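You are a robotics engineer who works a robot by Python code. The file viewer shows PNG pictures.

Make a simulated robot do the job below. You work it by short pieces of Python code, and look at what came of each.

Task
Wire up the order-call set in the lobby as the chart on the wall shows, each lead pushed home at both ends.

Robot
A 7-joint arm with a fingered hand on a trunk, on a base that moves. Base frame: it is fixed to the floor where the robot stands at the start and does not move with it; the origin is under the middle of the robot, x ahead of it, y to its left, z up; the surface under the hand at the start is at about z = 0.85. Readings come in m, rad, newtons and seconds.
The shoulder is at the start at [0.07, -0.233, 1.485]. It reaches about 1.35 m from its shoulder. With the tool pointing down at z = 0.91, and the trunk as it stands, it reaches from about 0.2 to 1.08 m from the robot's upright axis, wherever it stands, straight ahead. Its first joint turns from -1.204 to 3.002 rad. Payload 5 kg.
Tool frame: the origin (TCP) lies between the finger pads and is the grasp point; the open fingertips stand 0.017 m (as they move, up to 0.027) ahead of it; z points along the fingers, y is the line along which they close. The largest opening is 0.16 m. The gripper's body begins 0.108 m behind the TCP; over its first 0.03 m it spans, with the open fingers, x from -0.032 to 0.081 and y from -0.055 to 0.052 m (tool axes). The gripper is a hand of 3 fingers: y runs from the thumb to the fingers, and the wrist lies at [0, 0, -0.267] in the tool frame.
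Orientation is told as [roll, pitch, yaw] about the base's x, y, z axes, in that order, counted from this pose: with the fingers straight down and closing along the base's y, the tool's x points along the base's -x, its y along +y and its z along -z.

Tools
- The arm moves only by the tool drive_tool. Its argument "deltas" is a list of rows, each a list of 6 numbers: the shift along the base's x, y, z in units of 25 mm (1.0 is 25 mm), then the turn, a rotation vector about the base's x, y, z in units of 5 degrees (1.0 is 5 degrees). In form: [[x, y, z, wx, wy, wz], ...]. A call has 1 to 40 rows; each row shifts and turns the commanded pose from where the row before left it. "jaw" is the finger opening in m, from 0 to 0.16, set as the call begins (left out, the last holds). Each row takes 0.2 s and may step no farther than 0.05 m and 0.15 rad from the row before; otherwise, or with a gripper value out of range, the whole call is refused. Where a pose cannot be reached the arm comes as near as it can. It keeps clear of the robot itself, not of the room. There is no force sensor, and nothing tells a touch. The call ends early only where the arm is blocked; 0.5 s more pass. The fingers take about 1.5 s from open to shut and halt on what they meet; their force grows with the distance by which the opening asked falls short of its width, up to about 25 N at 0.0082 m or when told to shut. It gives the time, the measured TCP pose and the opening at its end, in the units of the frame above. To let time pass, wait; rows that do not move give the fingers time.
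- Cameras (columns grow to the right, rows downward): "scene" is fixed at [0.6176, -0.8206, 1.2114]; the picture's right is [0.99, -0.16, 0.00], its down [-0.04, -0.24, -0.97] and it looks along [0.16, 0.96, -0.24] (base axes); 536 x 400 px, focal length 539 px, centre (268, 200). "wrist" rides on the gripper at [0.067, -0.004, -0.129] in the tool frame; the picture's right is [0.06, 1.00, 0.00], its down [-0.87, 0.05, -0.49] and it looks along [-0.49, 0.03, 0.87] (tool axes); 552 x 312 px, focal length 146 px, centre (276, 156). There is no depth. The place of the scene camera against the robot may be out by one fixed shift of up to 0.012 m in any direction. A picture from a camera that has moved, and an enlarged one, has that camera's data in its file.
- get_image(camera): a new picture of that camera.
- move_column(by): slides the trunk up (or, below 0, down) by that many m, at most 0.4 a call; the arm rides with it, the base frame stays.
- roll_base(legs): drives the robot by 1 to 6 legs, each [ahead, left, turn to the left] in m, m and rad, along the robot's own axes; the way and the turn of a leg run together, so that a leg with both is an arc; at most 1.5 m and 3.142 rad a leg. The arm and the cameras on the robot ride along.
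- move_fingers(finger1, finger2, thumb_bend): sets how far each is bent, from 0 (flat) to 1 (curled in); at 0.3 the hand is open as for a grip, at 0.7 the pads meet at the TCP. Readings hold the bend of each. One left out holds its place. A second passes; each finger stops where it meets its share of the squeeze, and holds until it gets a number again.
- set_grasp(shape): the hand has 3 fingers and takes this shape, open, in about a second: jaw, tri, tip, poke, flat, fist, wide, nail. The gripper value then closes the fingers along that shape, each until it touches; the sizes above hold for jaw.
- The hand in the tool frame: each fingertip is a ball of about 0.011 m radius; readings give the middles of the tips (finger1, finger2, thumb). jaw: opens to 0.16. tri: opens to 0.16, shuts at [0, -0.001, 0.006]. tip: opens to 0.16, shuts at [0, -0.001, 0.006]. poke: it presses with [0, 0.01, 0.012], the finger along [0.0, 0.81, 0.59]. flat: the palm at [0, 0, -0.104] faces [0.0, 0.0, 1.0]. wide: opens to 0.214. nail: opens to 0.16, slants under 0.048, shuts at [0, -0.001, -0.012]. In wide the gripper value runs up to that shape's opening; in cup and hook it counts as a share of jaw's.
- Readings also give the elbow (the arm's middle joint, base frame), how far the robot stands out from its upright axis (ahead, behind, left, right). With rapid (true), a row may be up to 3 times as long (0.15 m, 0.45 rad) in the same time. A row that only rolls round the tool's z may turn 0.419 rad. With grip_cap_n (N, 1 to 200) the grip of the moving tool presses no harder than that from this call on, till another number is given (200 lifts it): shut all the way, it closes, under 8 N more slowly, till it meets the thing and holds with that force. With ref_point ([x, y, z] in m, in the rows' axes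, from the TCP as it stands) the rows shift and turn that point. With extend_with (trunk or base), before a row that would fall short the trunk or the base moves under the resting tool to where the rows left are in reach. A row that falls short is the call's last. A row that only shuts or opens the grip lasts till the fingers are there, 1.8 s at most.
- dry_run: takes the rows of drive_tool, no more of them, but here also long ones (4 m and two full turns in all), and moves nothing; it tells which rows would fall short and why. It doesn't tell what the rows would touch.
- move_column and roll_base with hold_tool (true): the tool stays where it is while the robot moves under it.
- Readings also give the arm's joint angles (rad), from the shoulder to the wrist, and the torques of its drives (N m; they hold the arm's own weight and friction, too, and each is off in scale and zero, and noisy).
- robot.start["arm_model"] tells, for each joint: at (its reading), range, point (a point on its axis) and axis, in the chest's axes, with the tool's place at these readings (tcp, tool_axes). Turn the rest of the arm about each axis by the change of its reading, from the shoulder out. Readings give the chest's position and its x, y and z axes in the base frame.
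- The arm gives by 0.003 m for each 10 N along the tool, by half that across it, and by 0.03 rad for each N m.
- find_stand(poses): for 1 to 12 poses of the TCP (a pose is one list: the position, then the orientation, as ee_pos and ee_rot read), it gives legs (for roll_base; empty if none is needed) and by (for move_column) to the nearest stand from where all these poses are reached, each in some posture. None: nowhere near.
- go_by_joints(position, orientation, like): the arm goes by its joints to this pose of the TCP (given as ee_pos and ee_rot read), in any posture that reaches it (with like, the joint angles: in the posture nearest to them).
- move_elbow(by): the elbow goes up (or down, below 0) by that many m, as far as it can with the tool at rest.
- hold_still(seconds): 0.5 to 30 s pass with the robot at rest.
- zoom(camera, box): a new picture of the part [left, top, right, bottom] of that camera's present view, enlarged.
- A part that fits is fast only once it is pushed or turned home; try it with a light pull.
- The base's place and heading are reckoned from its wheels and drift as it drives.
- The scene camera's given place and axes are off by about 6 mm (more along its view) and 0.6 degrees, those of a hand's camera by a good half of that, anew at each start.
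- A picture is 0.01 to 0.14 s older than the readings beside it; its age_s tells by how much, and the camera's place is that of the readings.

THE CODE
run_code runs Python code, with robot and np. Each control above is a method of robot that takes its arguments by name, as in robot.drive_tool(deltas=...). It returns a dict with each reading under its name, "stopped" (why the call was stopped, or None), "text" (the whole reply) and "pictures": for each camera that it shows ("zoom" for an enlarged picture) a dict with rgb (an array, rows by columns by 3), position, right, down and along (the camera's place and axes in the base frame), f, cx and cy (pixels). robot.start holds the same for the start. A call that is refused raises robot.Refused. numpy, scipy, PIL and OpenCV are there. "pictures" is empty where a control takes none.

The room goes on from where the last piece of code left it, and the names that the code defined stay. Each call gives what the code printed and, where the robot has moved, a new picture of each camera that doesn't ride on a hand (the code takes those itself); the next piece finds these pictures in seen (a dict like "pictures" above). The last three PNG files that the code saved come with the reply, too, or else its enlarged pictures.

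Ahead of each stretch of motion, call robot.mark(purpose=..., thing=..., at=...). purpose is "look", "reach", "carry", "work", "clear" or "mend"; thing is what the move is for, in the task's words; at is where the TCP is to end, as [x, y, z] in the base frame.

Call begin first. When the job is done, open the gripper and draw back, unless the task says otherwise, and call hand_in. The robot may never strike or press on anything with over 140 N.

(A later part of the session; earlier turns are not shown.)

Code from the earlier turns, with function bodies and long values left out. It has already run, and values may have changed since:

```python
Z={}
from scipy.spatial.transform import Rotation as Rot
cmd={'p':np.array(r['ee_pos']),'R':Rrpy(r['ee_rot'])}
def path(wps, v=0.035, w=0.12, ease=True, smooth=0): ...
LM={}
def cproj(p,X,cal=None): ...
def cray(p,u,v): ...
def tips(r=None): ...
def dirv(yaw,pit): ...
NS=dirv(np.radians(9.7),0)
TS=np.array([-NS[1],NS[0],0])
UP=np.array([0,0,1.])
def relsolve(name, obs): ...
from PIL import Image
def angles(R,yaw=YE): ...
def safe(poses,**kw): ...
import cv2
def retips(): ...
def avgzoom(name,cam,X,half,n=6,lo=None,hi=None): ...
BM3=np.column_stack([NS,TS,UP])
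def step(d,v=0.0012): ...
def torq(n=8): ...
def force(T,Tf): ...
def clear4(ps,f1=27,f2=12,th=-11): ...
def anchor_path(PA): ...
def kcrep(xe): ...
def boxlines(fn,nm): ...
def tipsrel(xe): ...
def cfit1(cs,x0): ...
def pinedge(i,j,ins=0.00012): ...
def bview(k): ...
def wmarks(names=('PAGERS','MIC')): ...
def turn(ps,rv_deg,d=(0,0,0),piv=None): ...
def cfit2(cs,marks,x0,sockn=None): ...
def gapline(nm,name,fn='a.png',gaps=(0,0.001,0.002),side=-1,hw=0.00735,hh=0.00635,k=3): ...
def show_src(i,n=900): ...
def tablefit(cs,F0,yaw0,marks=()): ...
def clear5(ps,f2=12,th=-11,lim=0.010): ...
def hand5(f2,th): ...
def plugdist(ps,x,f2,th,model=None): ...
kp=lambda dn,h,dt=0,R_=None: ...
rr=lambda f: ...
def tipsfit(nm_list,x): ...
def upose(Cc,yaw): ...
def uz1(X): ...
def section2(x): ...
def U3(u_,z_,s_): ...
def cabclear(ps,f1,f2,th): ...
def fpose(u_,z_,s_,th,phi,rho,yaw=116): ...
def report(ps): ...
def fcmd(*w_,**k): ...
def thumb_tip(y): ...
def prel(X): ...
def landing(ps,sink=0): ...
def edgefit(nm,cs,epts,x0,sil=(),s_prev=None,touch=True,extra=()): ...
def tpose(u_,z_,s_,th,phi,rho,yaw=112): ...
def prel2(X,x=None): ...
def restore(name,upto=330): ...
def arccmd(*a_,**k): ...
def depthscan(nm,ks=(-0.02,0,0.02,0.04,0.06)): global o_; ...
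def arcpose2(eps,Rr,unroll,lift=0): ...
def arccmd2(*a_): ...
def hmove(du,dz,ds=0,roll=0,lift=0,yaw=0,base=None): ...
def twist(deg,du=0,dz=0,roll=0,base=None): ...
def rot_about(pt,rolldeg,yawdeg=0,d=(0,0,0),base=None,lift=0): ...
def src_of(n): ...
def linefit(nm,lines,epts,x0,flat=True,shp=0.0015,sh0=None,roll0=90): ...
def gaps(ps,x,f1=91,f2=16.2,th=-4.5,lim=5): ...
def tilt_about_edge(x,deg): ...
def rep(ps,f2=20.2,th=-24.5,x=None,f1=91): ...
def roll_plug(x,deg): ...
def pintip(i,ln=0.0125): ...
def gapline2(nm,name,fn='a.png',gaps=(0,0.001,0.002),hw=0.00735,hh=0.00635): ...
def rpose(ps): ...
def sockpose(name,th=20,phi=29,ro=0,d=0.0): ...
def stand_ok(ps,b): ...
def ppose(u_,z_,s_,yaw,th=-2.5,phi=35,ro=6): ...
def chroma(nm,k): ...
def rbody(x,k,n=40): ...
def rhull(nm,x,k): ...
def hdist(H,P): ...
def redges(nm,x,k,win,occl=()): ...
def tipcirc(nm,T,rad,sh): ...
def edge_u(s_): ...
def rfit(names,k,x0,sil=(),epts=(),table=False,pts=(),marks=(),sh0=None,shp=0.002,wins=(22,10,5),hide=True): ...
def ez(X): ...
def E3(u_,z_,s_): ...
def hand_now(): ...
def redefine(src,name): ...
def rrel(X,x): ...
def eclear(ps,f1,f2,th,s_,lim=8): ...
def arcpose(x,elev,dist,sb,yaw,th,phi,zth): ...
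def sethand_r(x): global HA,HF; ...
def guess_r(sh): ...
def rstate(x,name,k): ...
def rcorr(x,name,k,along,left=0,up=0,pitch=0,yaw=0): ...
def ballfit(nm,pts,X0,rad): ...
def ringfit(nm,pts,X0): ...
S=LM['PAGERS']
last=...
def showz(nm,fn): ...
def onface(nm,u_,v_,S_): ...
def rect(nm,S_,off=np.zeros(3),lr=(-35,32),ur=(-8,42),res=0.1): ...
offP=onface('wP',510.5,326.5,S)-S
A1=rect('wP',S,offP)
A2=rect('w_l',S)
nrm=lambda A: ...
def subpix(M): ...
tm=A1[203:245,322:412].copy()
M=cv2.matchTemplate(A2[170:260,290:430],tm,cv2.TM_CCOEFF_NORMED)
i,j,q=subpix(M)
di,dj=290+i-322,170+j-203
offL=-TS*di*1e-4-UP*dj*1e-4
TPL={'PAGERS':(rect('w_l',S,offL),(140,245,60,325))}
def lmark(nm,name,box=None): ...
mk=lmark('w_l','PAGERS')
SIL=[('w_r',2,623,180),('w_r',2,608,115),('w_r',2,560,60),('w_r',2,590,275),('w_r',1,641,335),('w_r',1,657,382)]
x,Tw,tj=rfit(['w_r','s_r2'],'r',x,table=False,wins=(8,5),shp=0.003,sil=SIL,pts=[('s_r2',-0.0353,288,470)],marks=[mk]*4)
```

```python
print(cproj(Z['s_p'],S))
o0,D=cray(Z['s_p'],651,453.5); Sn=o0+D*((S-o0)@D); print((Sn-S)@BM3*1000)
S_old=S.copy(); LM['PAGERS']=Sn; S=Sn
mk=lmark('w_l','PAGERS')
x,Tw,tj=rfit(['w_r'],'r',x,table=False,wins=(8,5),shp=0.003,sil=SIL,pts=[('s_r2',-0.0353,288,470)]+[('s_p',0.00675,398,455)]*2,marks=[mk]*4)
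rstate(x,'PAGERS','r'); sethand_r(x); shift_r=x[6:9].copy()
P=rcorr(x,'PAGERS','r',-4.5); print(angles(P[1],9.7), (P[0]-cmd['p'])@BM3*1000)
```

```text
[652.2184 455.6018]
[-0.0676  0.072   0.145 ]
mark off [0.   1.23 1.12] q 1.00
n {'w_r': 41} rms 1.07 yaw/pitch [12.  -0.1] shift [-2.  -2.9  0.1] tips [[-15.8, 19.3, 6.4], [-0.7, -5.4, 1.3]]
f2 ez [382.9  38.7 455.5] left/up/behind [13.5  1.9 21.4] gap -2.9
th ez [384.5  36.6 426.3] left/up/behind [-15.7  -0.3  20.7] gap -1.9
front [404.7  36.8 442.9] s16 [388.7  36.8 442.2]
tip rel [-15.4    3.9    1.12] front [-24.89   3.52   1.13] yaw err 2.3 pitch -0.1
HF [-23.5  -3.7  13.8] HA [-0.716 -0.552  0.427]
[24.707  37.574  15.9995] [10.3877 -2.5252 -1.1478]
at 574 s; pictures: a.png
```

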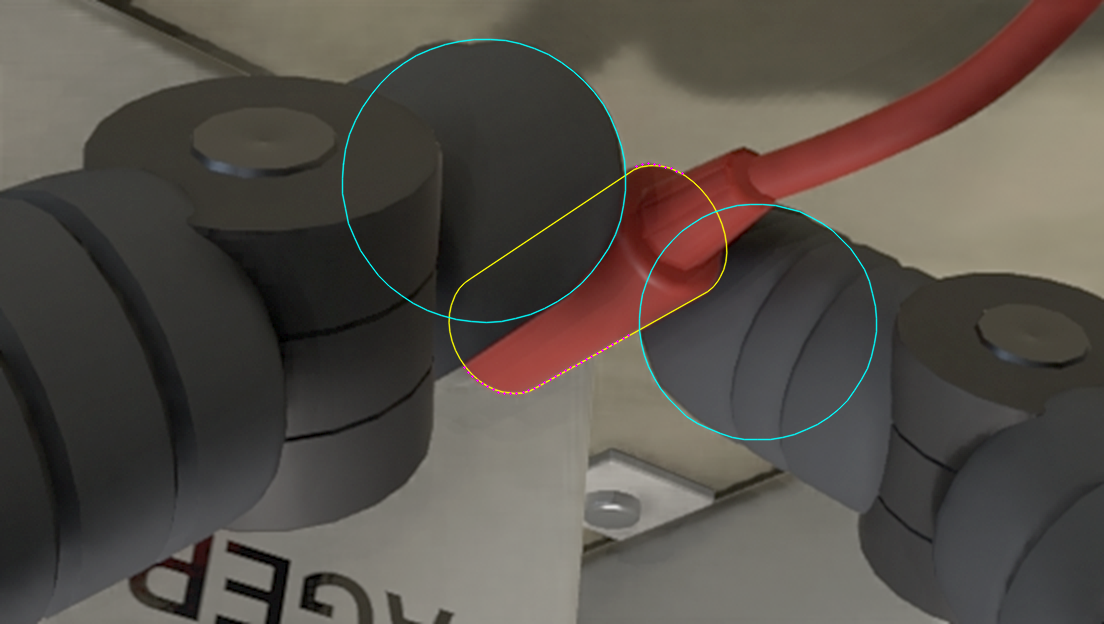

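```python
def rollabout(P,name,deg,sh):
    dR=Rot.from_rotvec(NS*np.radians(deg)).as_matrix(); off=hand_now()[0]+sh-cmd['p']; X=LM[name]
    return (X+dR@(P[0]+off-X)-off,dR@P[1])
P=rollabout(rcorr(x,'PAGERS','r',-3.5),'PAGERS',-1.2,shift_r)
off=hand_now()[0]+shift_r-cmd['p']; print(angles(P[1],9.7),clear4((P[0]+off+NS*0.013,P[1]),90,19.2,-5.5))
robot.mark(purpose='carry',thing='red lead plug to keypad PAGERS',at=[float(v) for v in P[0]])
safe(path([(P[0]-NS*0.003,P[1]),P],v=0.003))
print(last['bend'],last['fingertips']); retips()
T=tips(); Xc=T[1:].mean(0)+NS*0.012
avgzoom('w_l','wrist',S+UP*0.022+TS*0.003,42,5)
avgzoom('w_r','wrist',Xc,46,4); avgzoom('s_p','scene',S-NS*0.022,17,10)
```

```text
[24.707  37.574  14.7995] {'keypad:thN': 5.9, 'keypad:thK2': 4.3, 'keypad:thK1': 5.9, 'keypad:th2': 5.8, 'keypad:th3': 4.9, 'top': (7.3, 'f1N')}
err mm [-0.  -0.1  1.2] deg [-0.13 -0.36  0.04]
[0.3, 0.66, 0.72] [[0.0152, 0.0905, 0.0054], [-0.0155, 0.0187, 0.0074], [0.0005, -0.0053, 0.0024]]
tips [[14.6, 90.9, 5.9], [-15.8, 19.1, 6.3], [-0.9, -5.9, 1.4]]
at 575 s; pictures: scene, w_l.png, w_r.png, s_p.png
```

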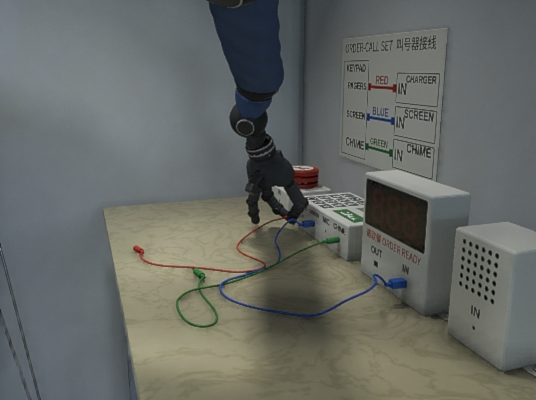

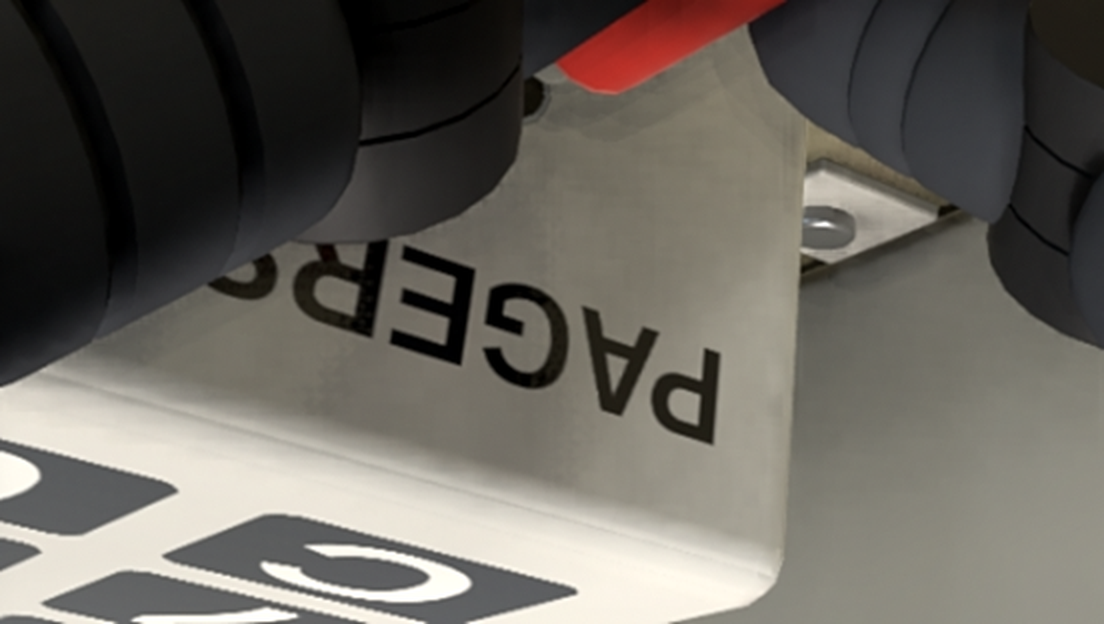

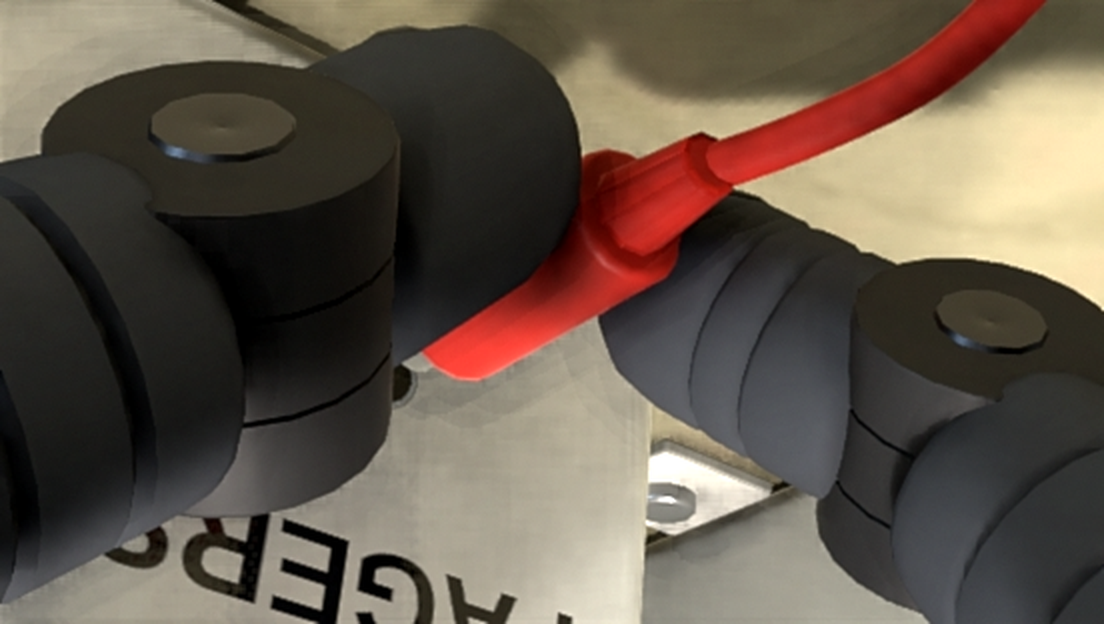

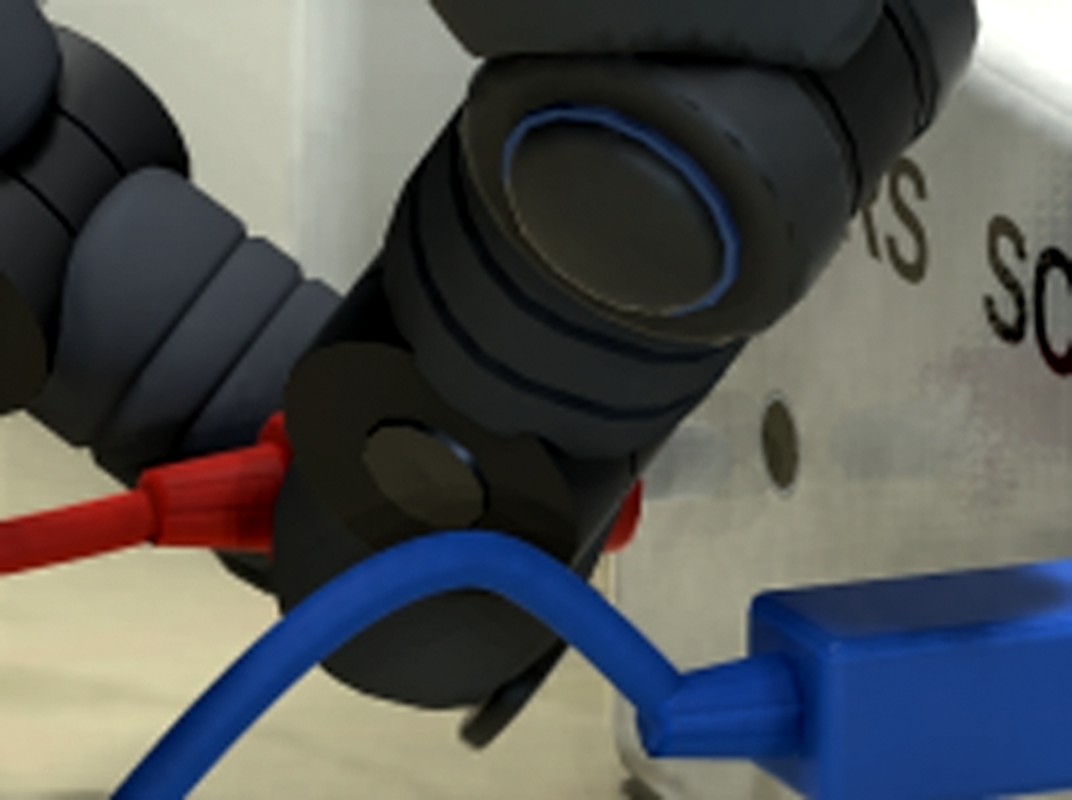

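```python
mk=lmark('w_l','PAGERS')
SIL=[('w_r',2,580,165),('w_r',2,565,100),('w_r',2,517,45),('w_r',2,547,260),('w_r',1,599,320),('w_r',1,615,368)]
x,Tw,tj=rfit(['w_r','s_p'],'r',guess_r(shift_r),table=False,wins=(15,8,5),shp=0.003,sil=SIL,pts=[('s_p',-0.0353,147,508)]+[('s_p',0.00675,702,460)],marks=[mk]*4)
rstate(x,'PAGERS','r')
avgzoom('w_p','wrist',S-NS*0.004,22,8)
print('sock',cproj(Z['w_p'],S-x[6:9]),'ball',cproj(Z['w_p'],x[:3]+dirv(x[3],x[4])*0.00675-x[6:9]), cproj(Z['s_p'],x[:3]+dirv(x[3],x[4])*0.00675))
```

```text
mark off [-0.   -0.61  1.06] q 0.98
n {'w_r': 42, 's_p': 10} rms 1.45 yaw/pitch [8.4 1.3] shift [-3.7 -2.3  1.3] tips [[-15.8, 19.2, 6.3], [-0.7, -5.5, 1.6]]
f2 ez [394.4  38.  452.3] left/up/behind [12.5  2.7 22.6] gap -3.7
th ez [395.2  36.2 423.1] left/up/behind [-16.7   0.9  21.1] gap -0.9
front [416.7  35.7 439.3] s16 [400.7  35.4 439.6]
tip rel [-3.29 -0.37  0.24] front [-12.79  -0.15   0.03] yaw err -1.3 pitch 1.3
sock [433.3879 351.3875] ball [496.7907 309.9791] [703.6516 447.5226]
at 575 s; pictures: a.png, b.png, w_p.png
```

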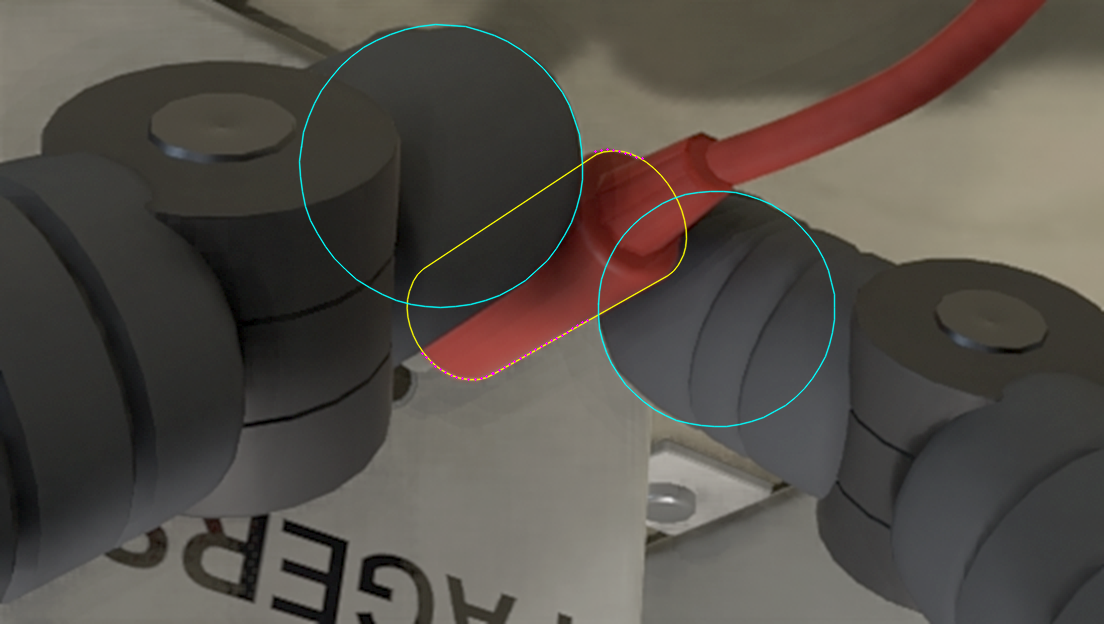

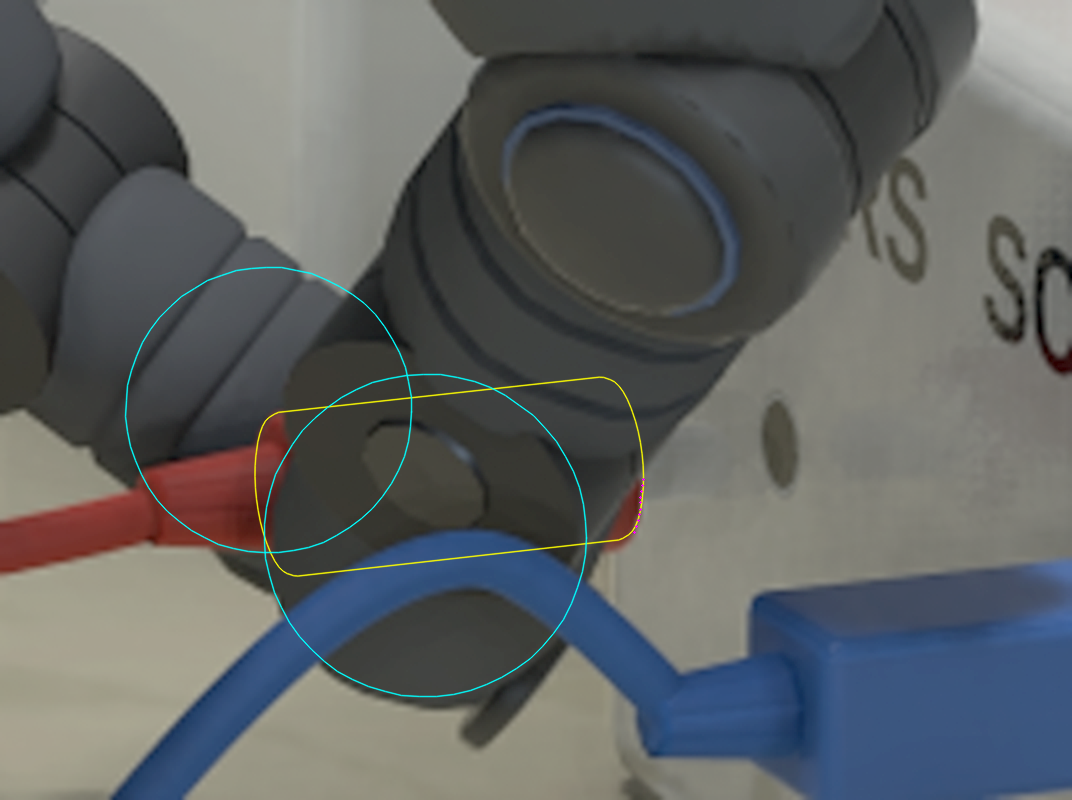

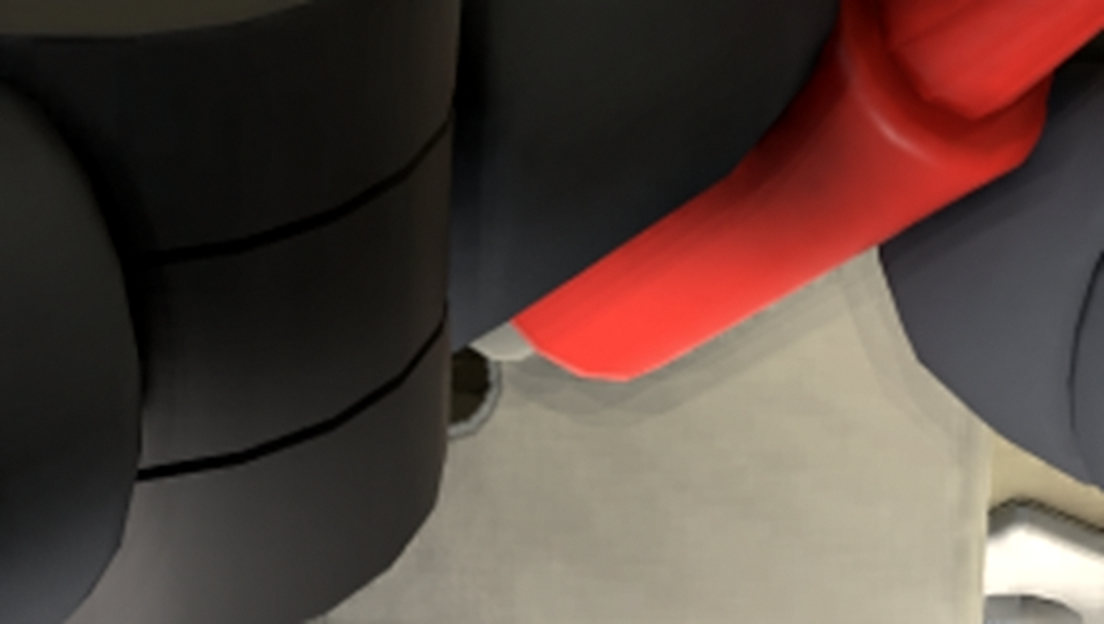

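```python
offm=onface('w_l',mk[2],mk[3],S)-S
B=rect('w_p',S,offm,lr=(-8,8),ur=(-8,8),res=0.025); B=np.clip(B/np.percentile(B,98)*255,0,255).astype(np.uint8); B=cv2.cvtColor(B,cv2.COLOR_GRAY2RGB)
for r_ in (3.25,4.0): cv2.circle(B,(320,320),int(r_*40),(0,255,0),1,cv2.LINE_AA)
Image.fromarray(B).save('a.png')
A=np.asarray(Z['s_p']['rgb']).astype(float)[180:290,290:420]; g=A[...,2]-0.5*(A[...,0]+A[...,1]); g=np.clip((g-np.percentile(g,2))/(np.percentile(g,98)-np.percentile(g,2)),0,1)*255
Image.fromarray(g.astype(np.uint8)).resize((1040,880),Image.BICUBIC).save('b.png')
print(cproj(Z['w_p'],S+offm))
```

```text
[433.6075 350.5782]
at 575 s; pictures: a.png, b.png
```

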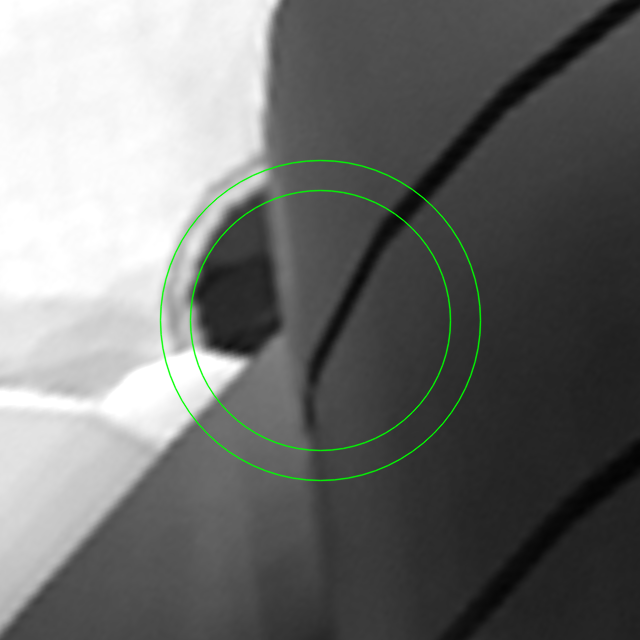

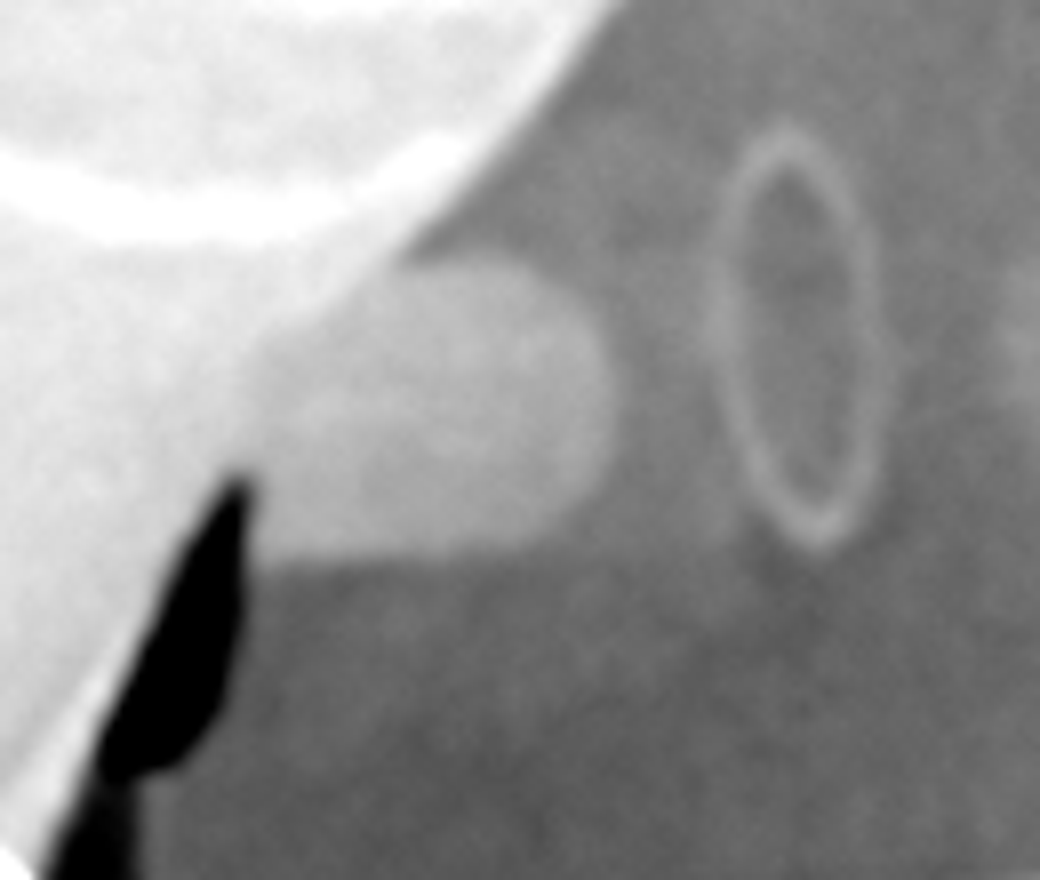

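```python
sw=cproj(Z['w_p'],S+offm+(-0.12*TS+0.45*UP)/1000)
Xb=x[:3]+dirv(x[3],x[4])*0.00675-x[6:9]
bw=ballfit('w_p',[(471,344),(480,351),(490,356),(508,360)],Xb,0.00275); print(sw,bw)
rel=relsolve('PAGERS',[('w_p',sw,bw),('s_p',(780,443.8),(697.7,461))])
mk2=('w_p',S,float(sw[0]),float(sw[1]))
x,Tw,tj=rfit(['w_r'],'r',x,table=False,wins=(8,5),shp=0.003,sil=SIL,pts=[('s_p',-0.0353,147,508)]+[('s_p',0.00675,697.7+cproj(Z['s_p'],S)[0]-780,461+cproj(Z['s_p'],S)[1]-443.8)]*3+[('w_p',0.00675,bw[0],bw[1])],marks=[mk2]*3)
rstate(x,'PAGERS','r')
```

```text
ball res [ 0.  0. -0.  0. -0.]
[430.1916 358.2401] [511.6991 301.149 ]
along,left,up mm [-6.35  0.27 -0.71] res px [ 0.3 -0.8  0.6 -1.2]
n {'w_r': 42} rms 1.34 yaw/pitch [10.6 -0.7] shift [-3.2 -1.7  0.5] tips [[-15.8, 19.2, 6.3], [-0.7, -5.5, 1.6]]
f2 ez [394.9  37.2 452.7] left/up/behind [13.5  1.8 21.3] gap -2.9
th ez [395.8  35.4 423.5] left/up/behind [-15.7   0.   20.8] gap -1.9
front [416.4  35.1 439.6] s16 [400.4  35.3 439.3]
tip rel [-3.63  0.33 -0.74] front [-13.13   0.18  -0.61] yaw err 0.9 pitch -0.7
at 575 s; pictures: a.png
```

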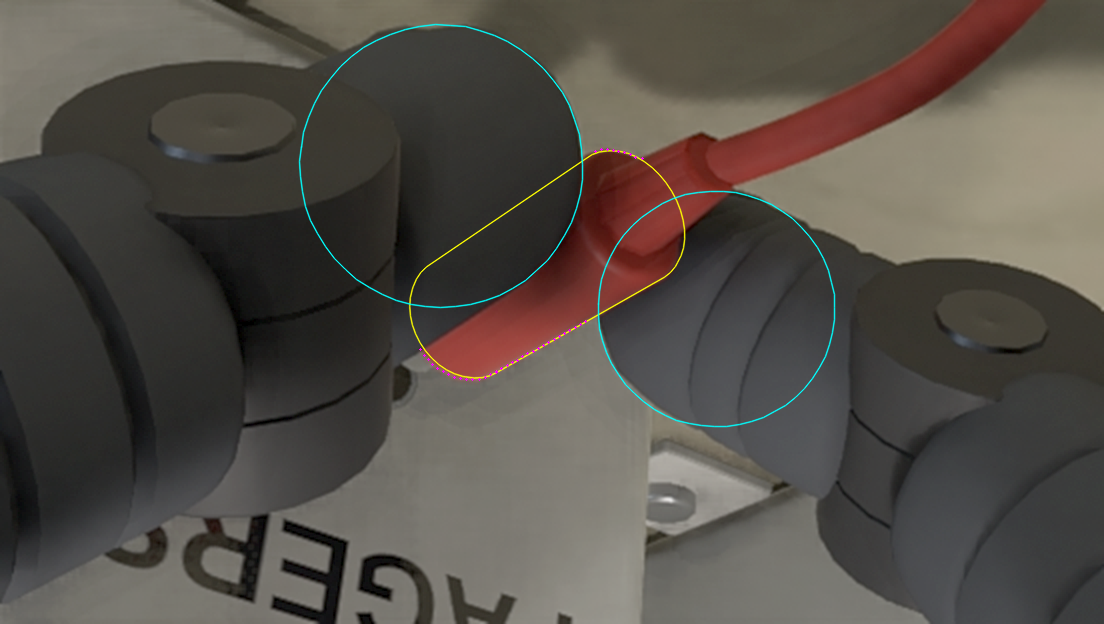

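```python
sethand_r(x); shift_r=x[6:9].copy()
P=step((0.8,-0.3,0.7))
robot.mark(purpose='carry',thing='red lead plug to keypad PAGERS',at=[float(v) for v in P[0]])
safe(path([P],v=0.002))
def bluecrop(nm,box,fn='b.png',k=8):
    A=np.asarray(Z[nm]['rgb']).astype(float)[box[1]:box[3],box[0]:box[2]]; g=A[...,2]-0.5*(A[...,0]+A[...,1]); g=np.clip((g-np.percentile(g,2))/(np.percentile(g,98)-np.percentile(g,2)),0,1)*255
    Image.fromarray(g.astype(np.uint8)).resize(((box[2]-box[0])*k,(box[3]-box[1])*k),Image.BICUBIC).save(fn)
avgzoom('s_p','scene',S-NS*0.022,17,10); avgzoom('w_p','wrist',S-NS*0.004,22,8); bluecrop('s_p',(290,180,420,290))
Tfree=torq()
```

```text
HF [-23.5  -3.6  14.2] HA [-0.719 -0.54   0.438]
err mm [-0.2 -0.   1.3] deg [-0.13 -0.36  0.04]
at 576 s; pictures: scene, s_p.png, w_p.png, b.png
```

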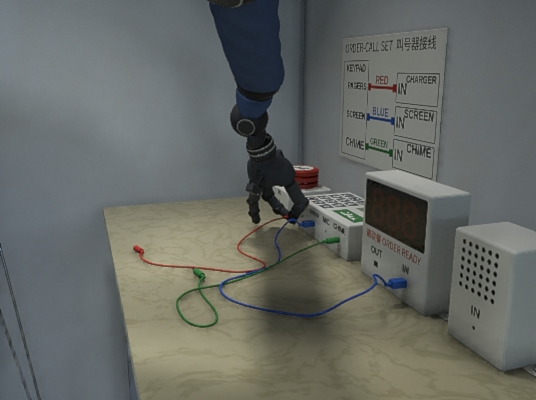

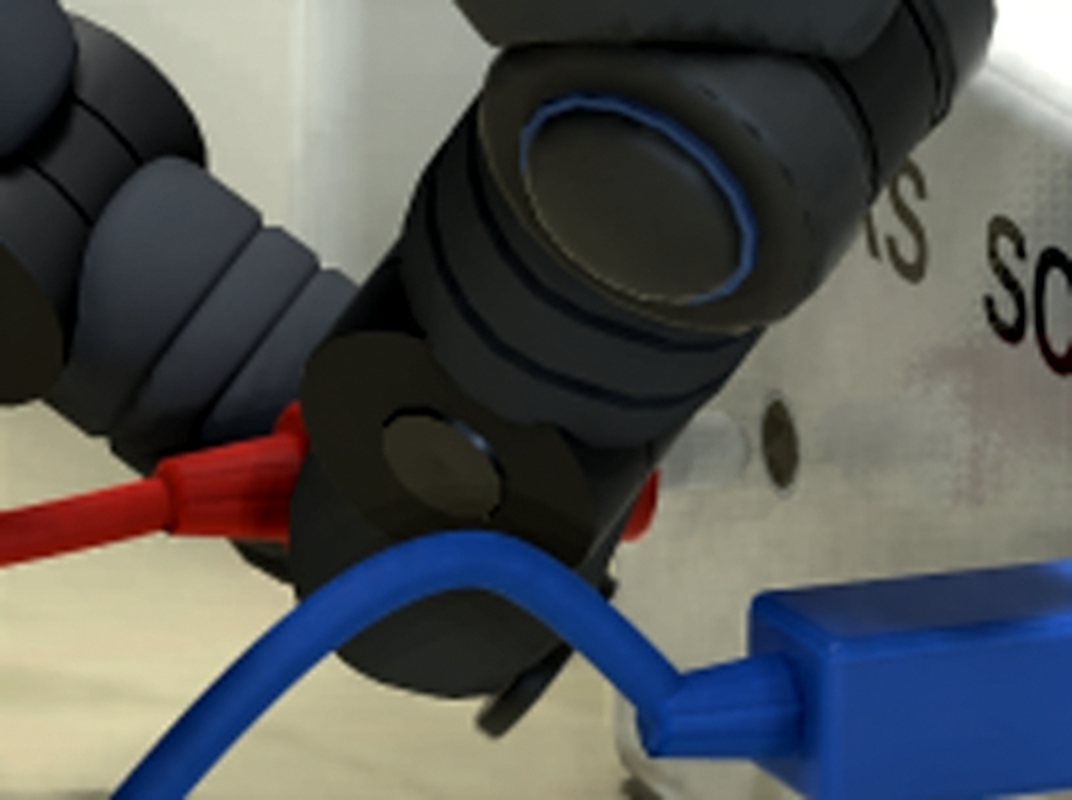

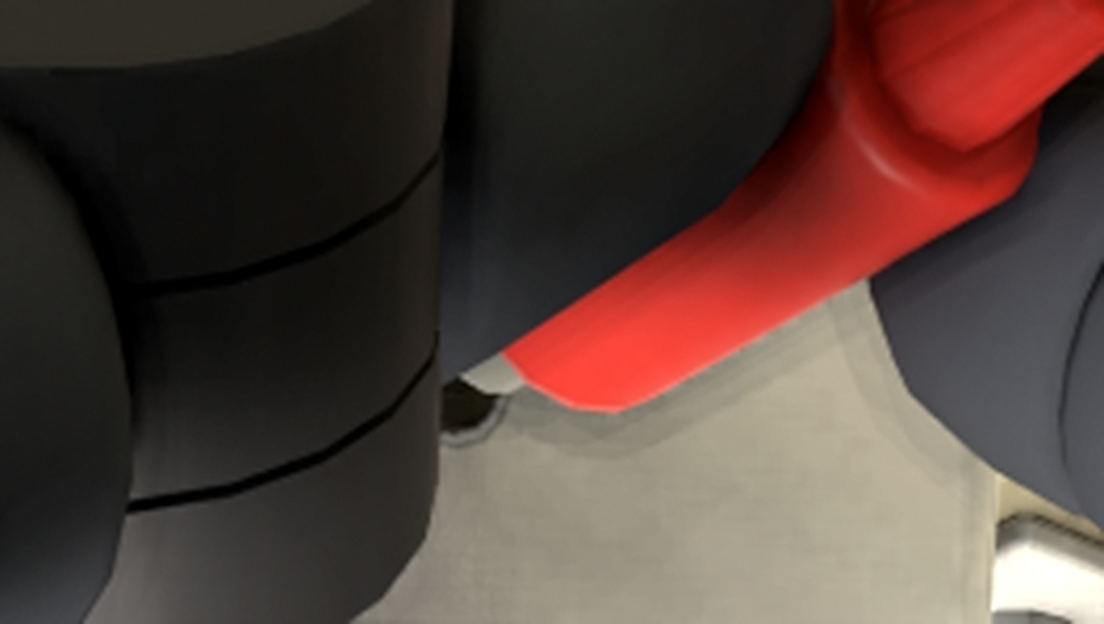

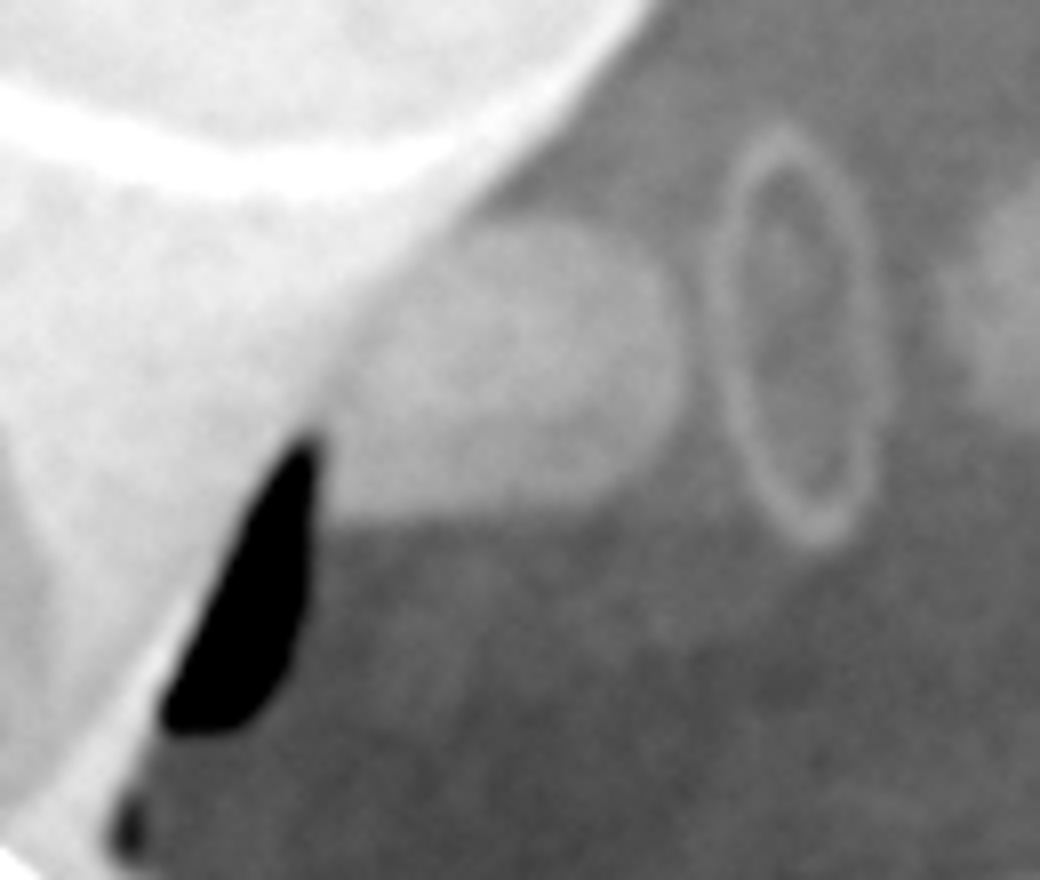

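```python
rel=relsolve('PAGERS',[('w_p',(435,366.2),(502.7,334.1)),('s_p',(780,443.8),(715.5,451))])
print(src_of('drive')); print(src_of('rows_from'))
```

```text
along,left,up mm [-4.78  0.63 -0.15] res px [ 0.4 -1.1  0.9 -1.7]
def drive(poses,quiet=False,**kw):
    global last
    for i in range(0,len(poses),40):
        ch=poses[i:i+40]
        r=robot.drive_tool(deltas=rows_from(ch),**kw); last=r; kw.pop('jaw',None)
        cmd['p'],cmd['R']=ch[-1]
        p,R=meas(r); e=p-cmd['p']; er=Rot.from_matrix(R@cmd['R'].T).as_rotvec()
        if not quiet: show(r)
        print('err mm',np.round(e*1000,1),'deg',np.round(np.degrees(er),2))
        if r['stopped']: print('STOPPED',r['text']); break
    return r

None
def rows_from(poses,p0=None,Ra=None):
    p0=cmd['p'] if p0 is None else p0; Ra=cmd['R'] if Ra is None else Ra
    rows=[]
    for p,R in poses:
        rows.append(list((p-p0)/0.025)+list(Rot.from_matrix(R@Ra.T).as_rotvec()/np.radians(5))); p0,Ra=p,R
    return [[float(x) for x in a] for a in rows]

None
at 576 s; pictures: none, as the robot has not moved
```

```python
P=step((18.5,-0.5,0.1))
robot.mark(purpose='work',thing='push red plug home in keypad PAGERS',at=[float(v) for v in P[0]])
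safe([P])
print(last['bend'],last['fingertips']); retips()
print('force',force(torq(),Tfree))
T=tips(); Xc=T[1:].mean(0)+NS*0.008
avgzoom('s_p','scene',S-NS*0.016,17,8); avgzoom('w_r','wrist',Xc,36,6)
```

```text
err mm [-1.3  0.4  0.4] deg [-0.1  -0.25  0.1 ]
[0.3, 0.65, 0.74] [[0.0152, 0.0905, 0.0054], [-0.0155, 0.0187, 0.0074], [0.0001, -0.0034, 0.0017]]
tips [[14.7, 91.0, 5.8], [-15.8, 19.1, 6.4], [-0.8, -4.0, 0.3]]
force (array([ 5.8,  0.3, -1.5]), array([1.2, 0.9, 1.8]))
at 576 s; pictures: scene, s_p.png, w_r.png
```

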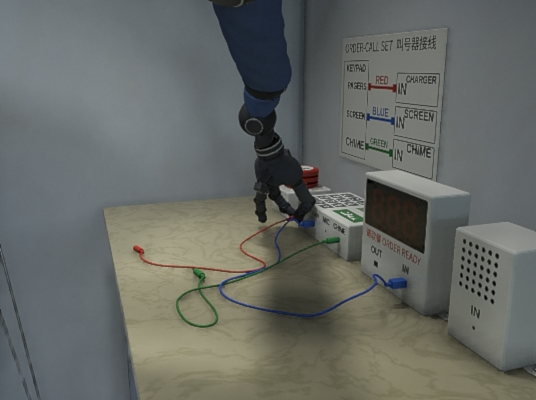

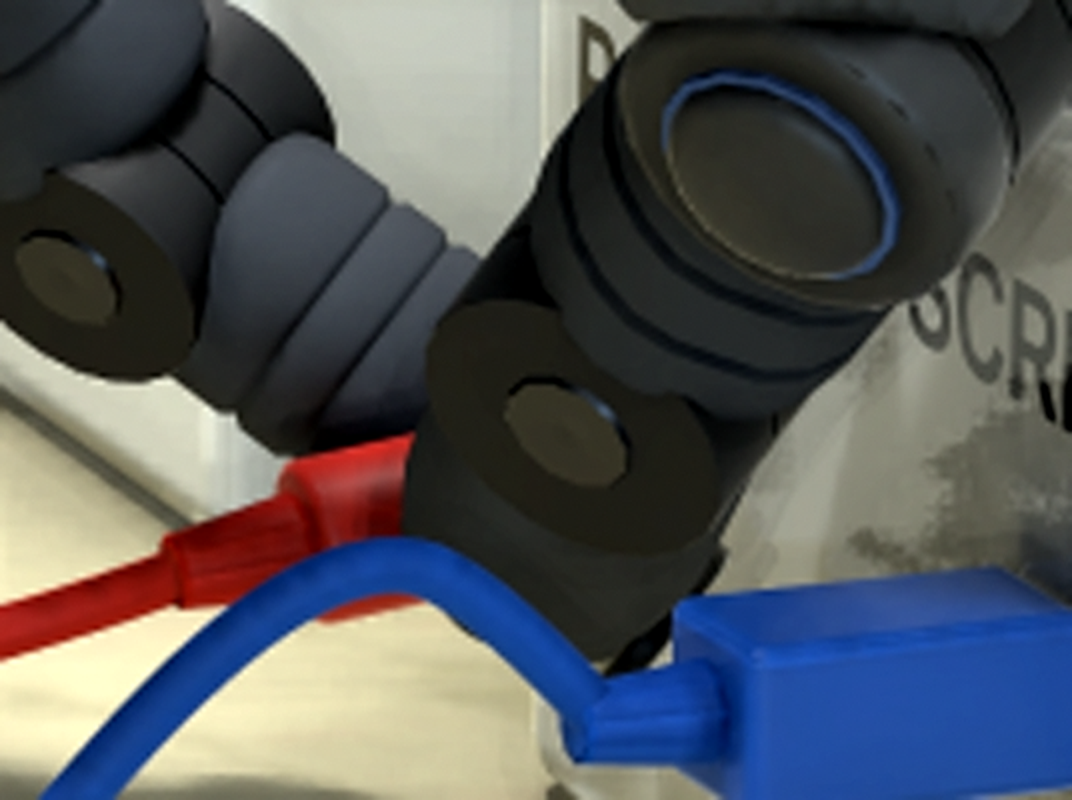

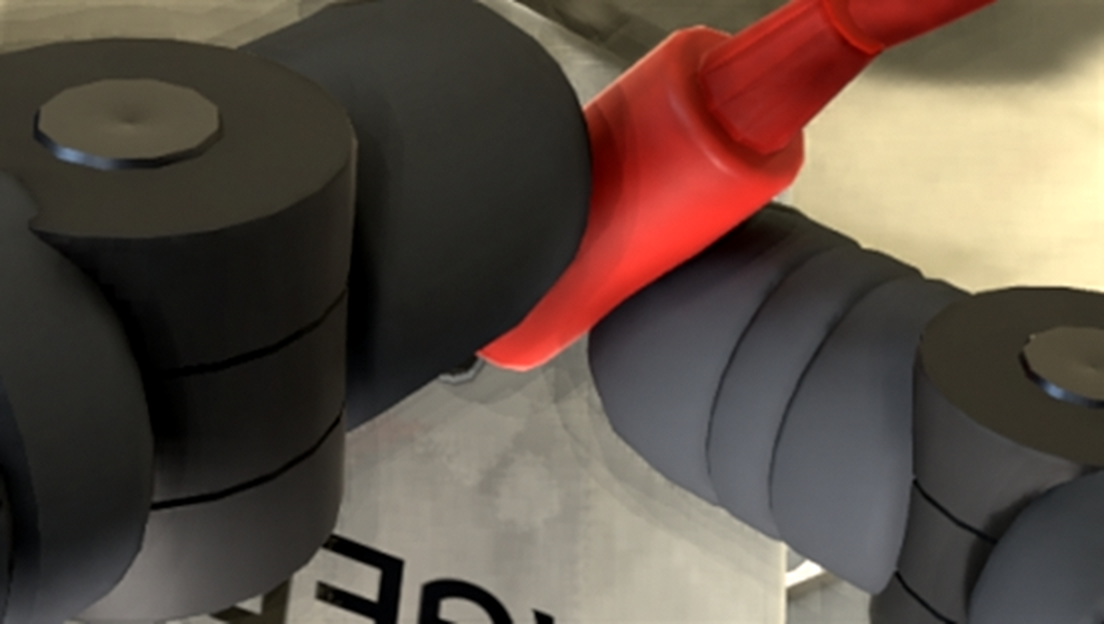

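```python
avgzoom('w_l','wrist',S+UP*0.022+TS*0.003,42,5)
mk=lmark('w_l','PAGERS',box=(140,245,60,225))
SIL=[('w_r',2,592,175),('w_r',2,572,90),('w_r',2,515,20),('w_r',2,560,280),('w_r',1,589,350),('w_r',1,612,420)]
x0=np.r_[S-NS*0.0065,np.radians(12),np.radians(8),0,shift_r]
x,Tw,tj=rfit(['w_r','s_p'],'r',x0,table=False,wins=(30,15,8,5),shp=0.003,sil=SIL,pts=[('s_p',-0.0353,170,575)],marks=[mk]*4)
rstate(x,'PAGERS','r')
```

```text
mark off [0.   0.56 1.79] q 0.98
n {'w_r': 55, 's_p': 24} rms 1.22 yaw/pitch [ 7.7 10. ] shift [-2.5 -2.9  0.2] tips [[-15.6, 19.8, 6.8], [-0.5, -3.5, 0.7]]
f2 ez [412.   38.9 452.6] left/up/behind [12.6  5.8 12. ] gap -2.6
th ez [411.4  38.1 424.3] left/up/behind [-15.8   4.9  11.6] gap -1.1
front [424.3  35.3 439.6] s16 [408.6  32.5 440.1]
tip rel [ 4.17 -0.19  1.26] front [-5.18  0.14 -0.39] yaw err -2.0 pitch 10.0
at 576 s; pictures: w_l.png, a.png, b.png
```

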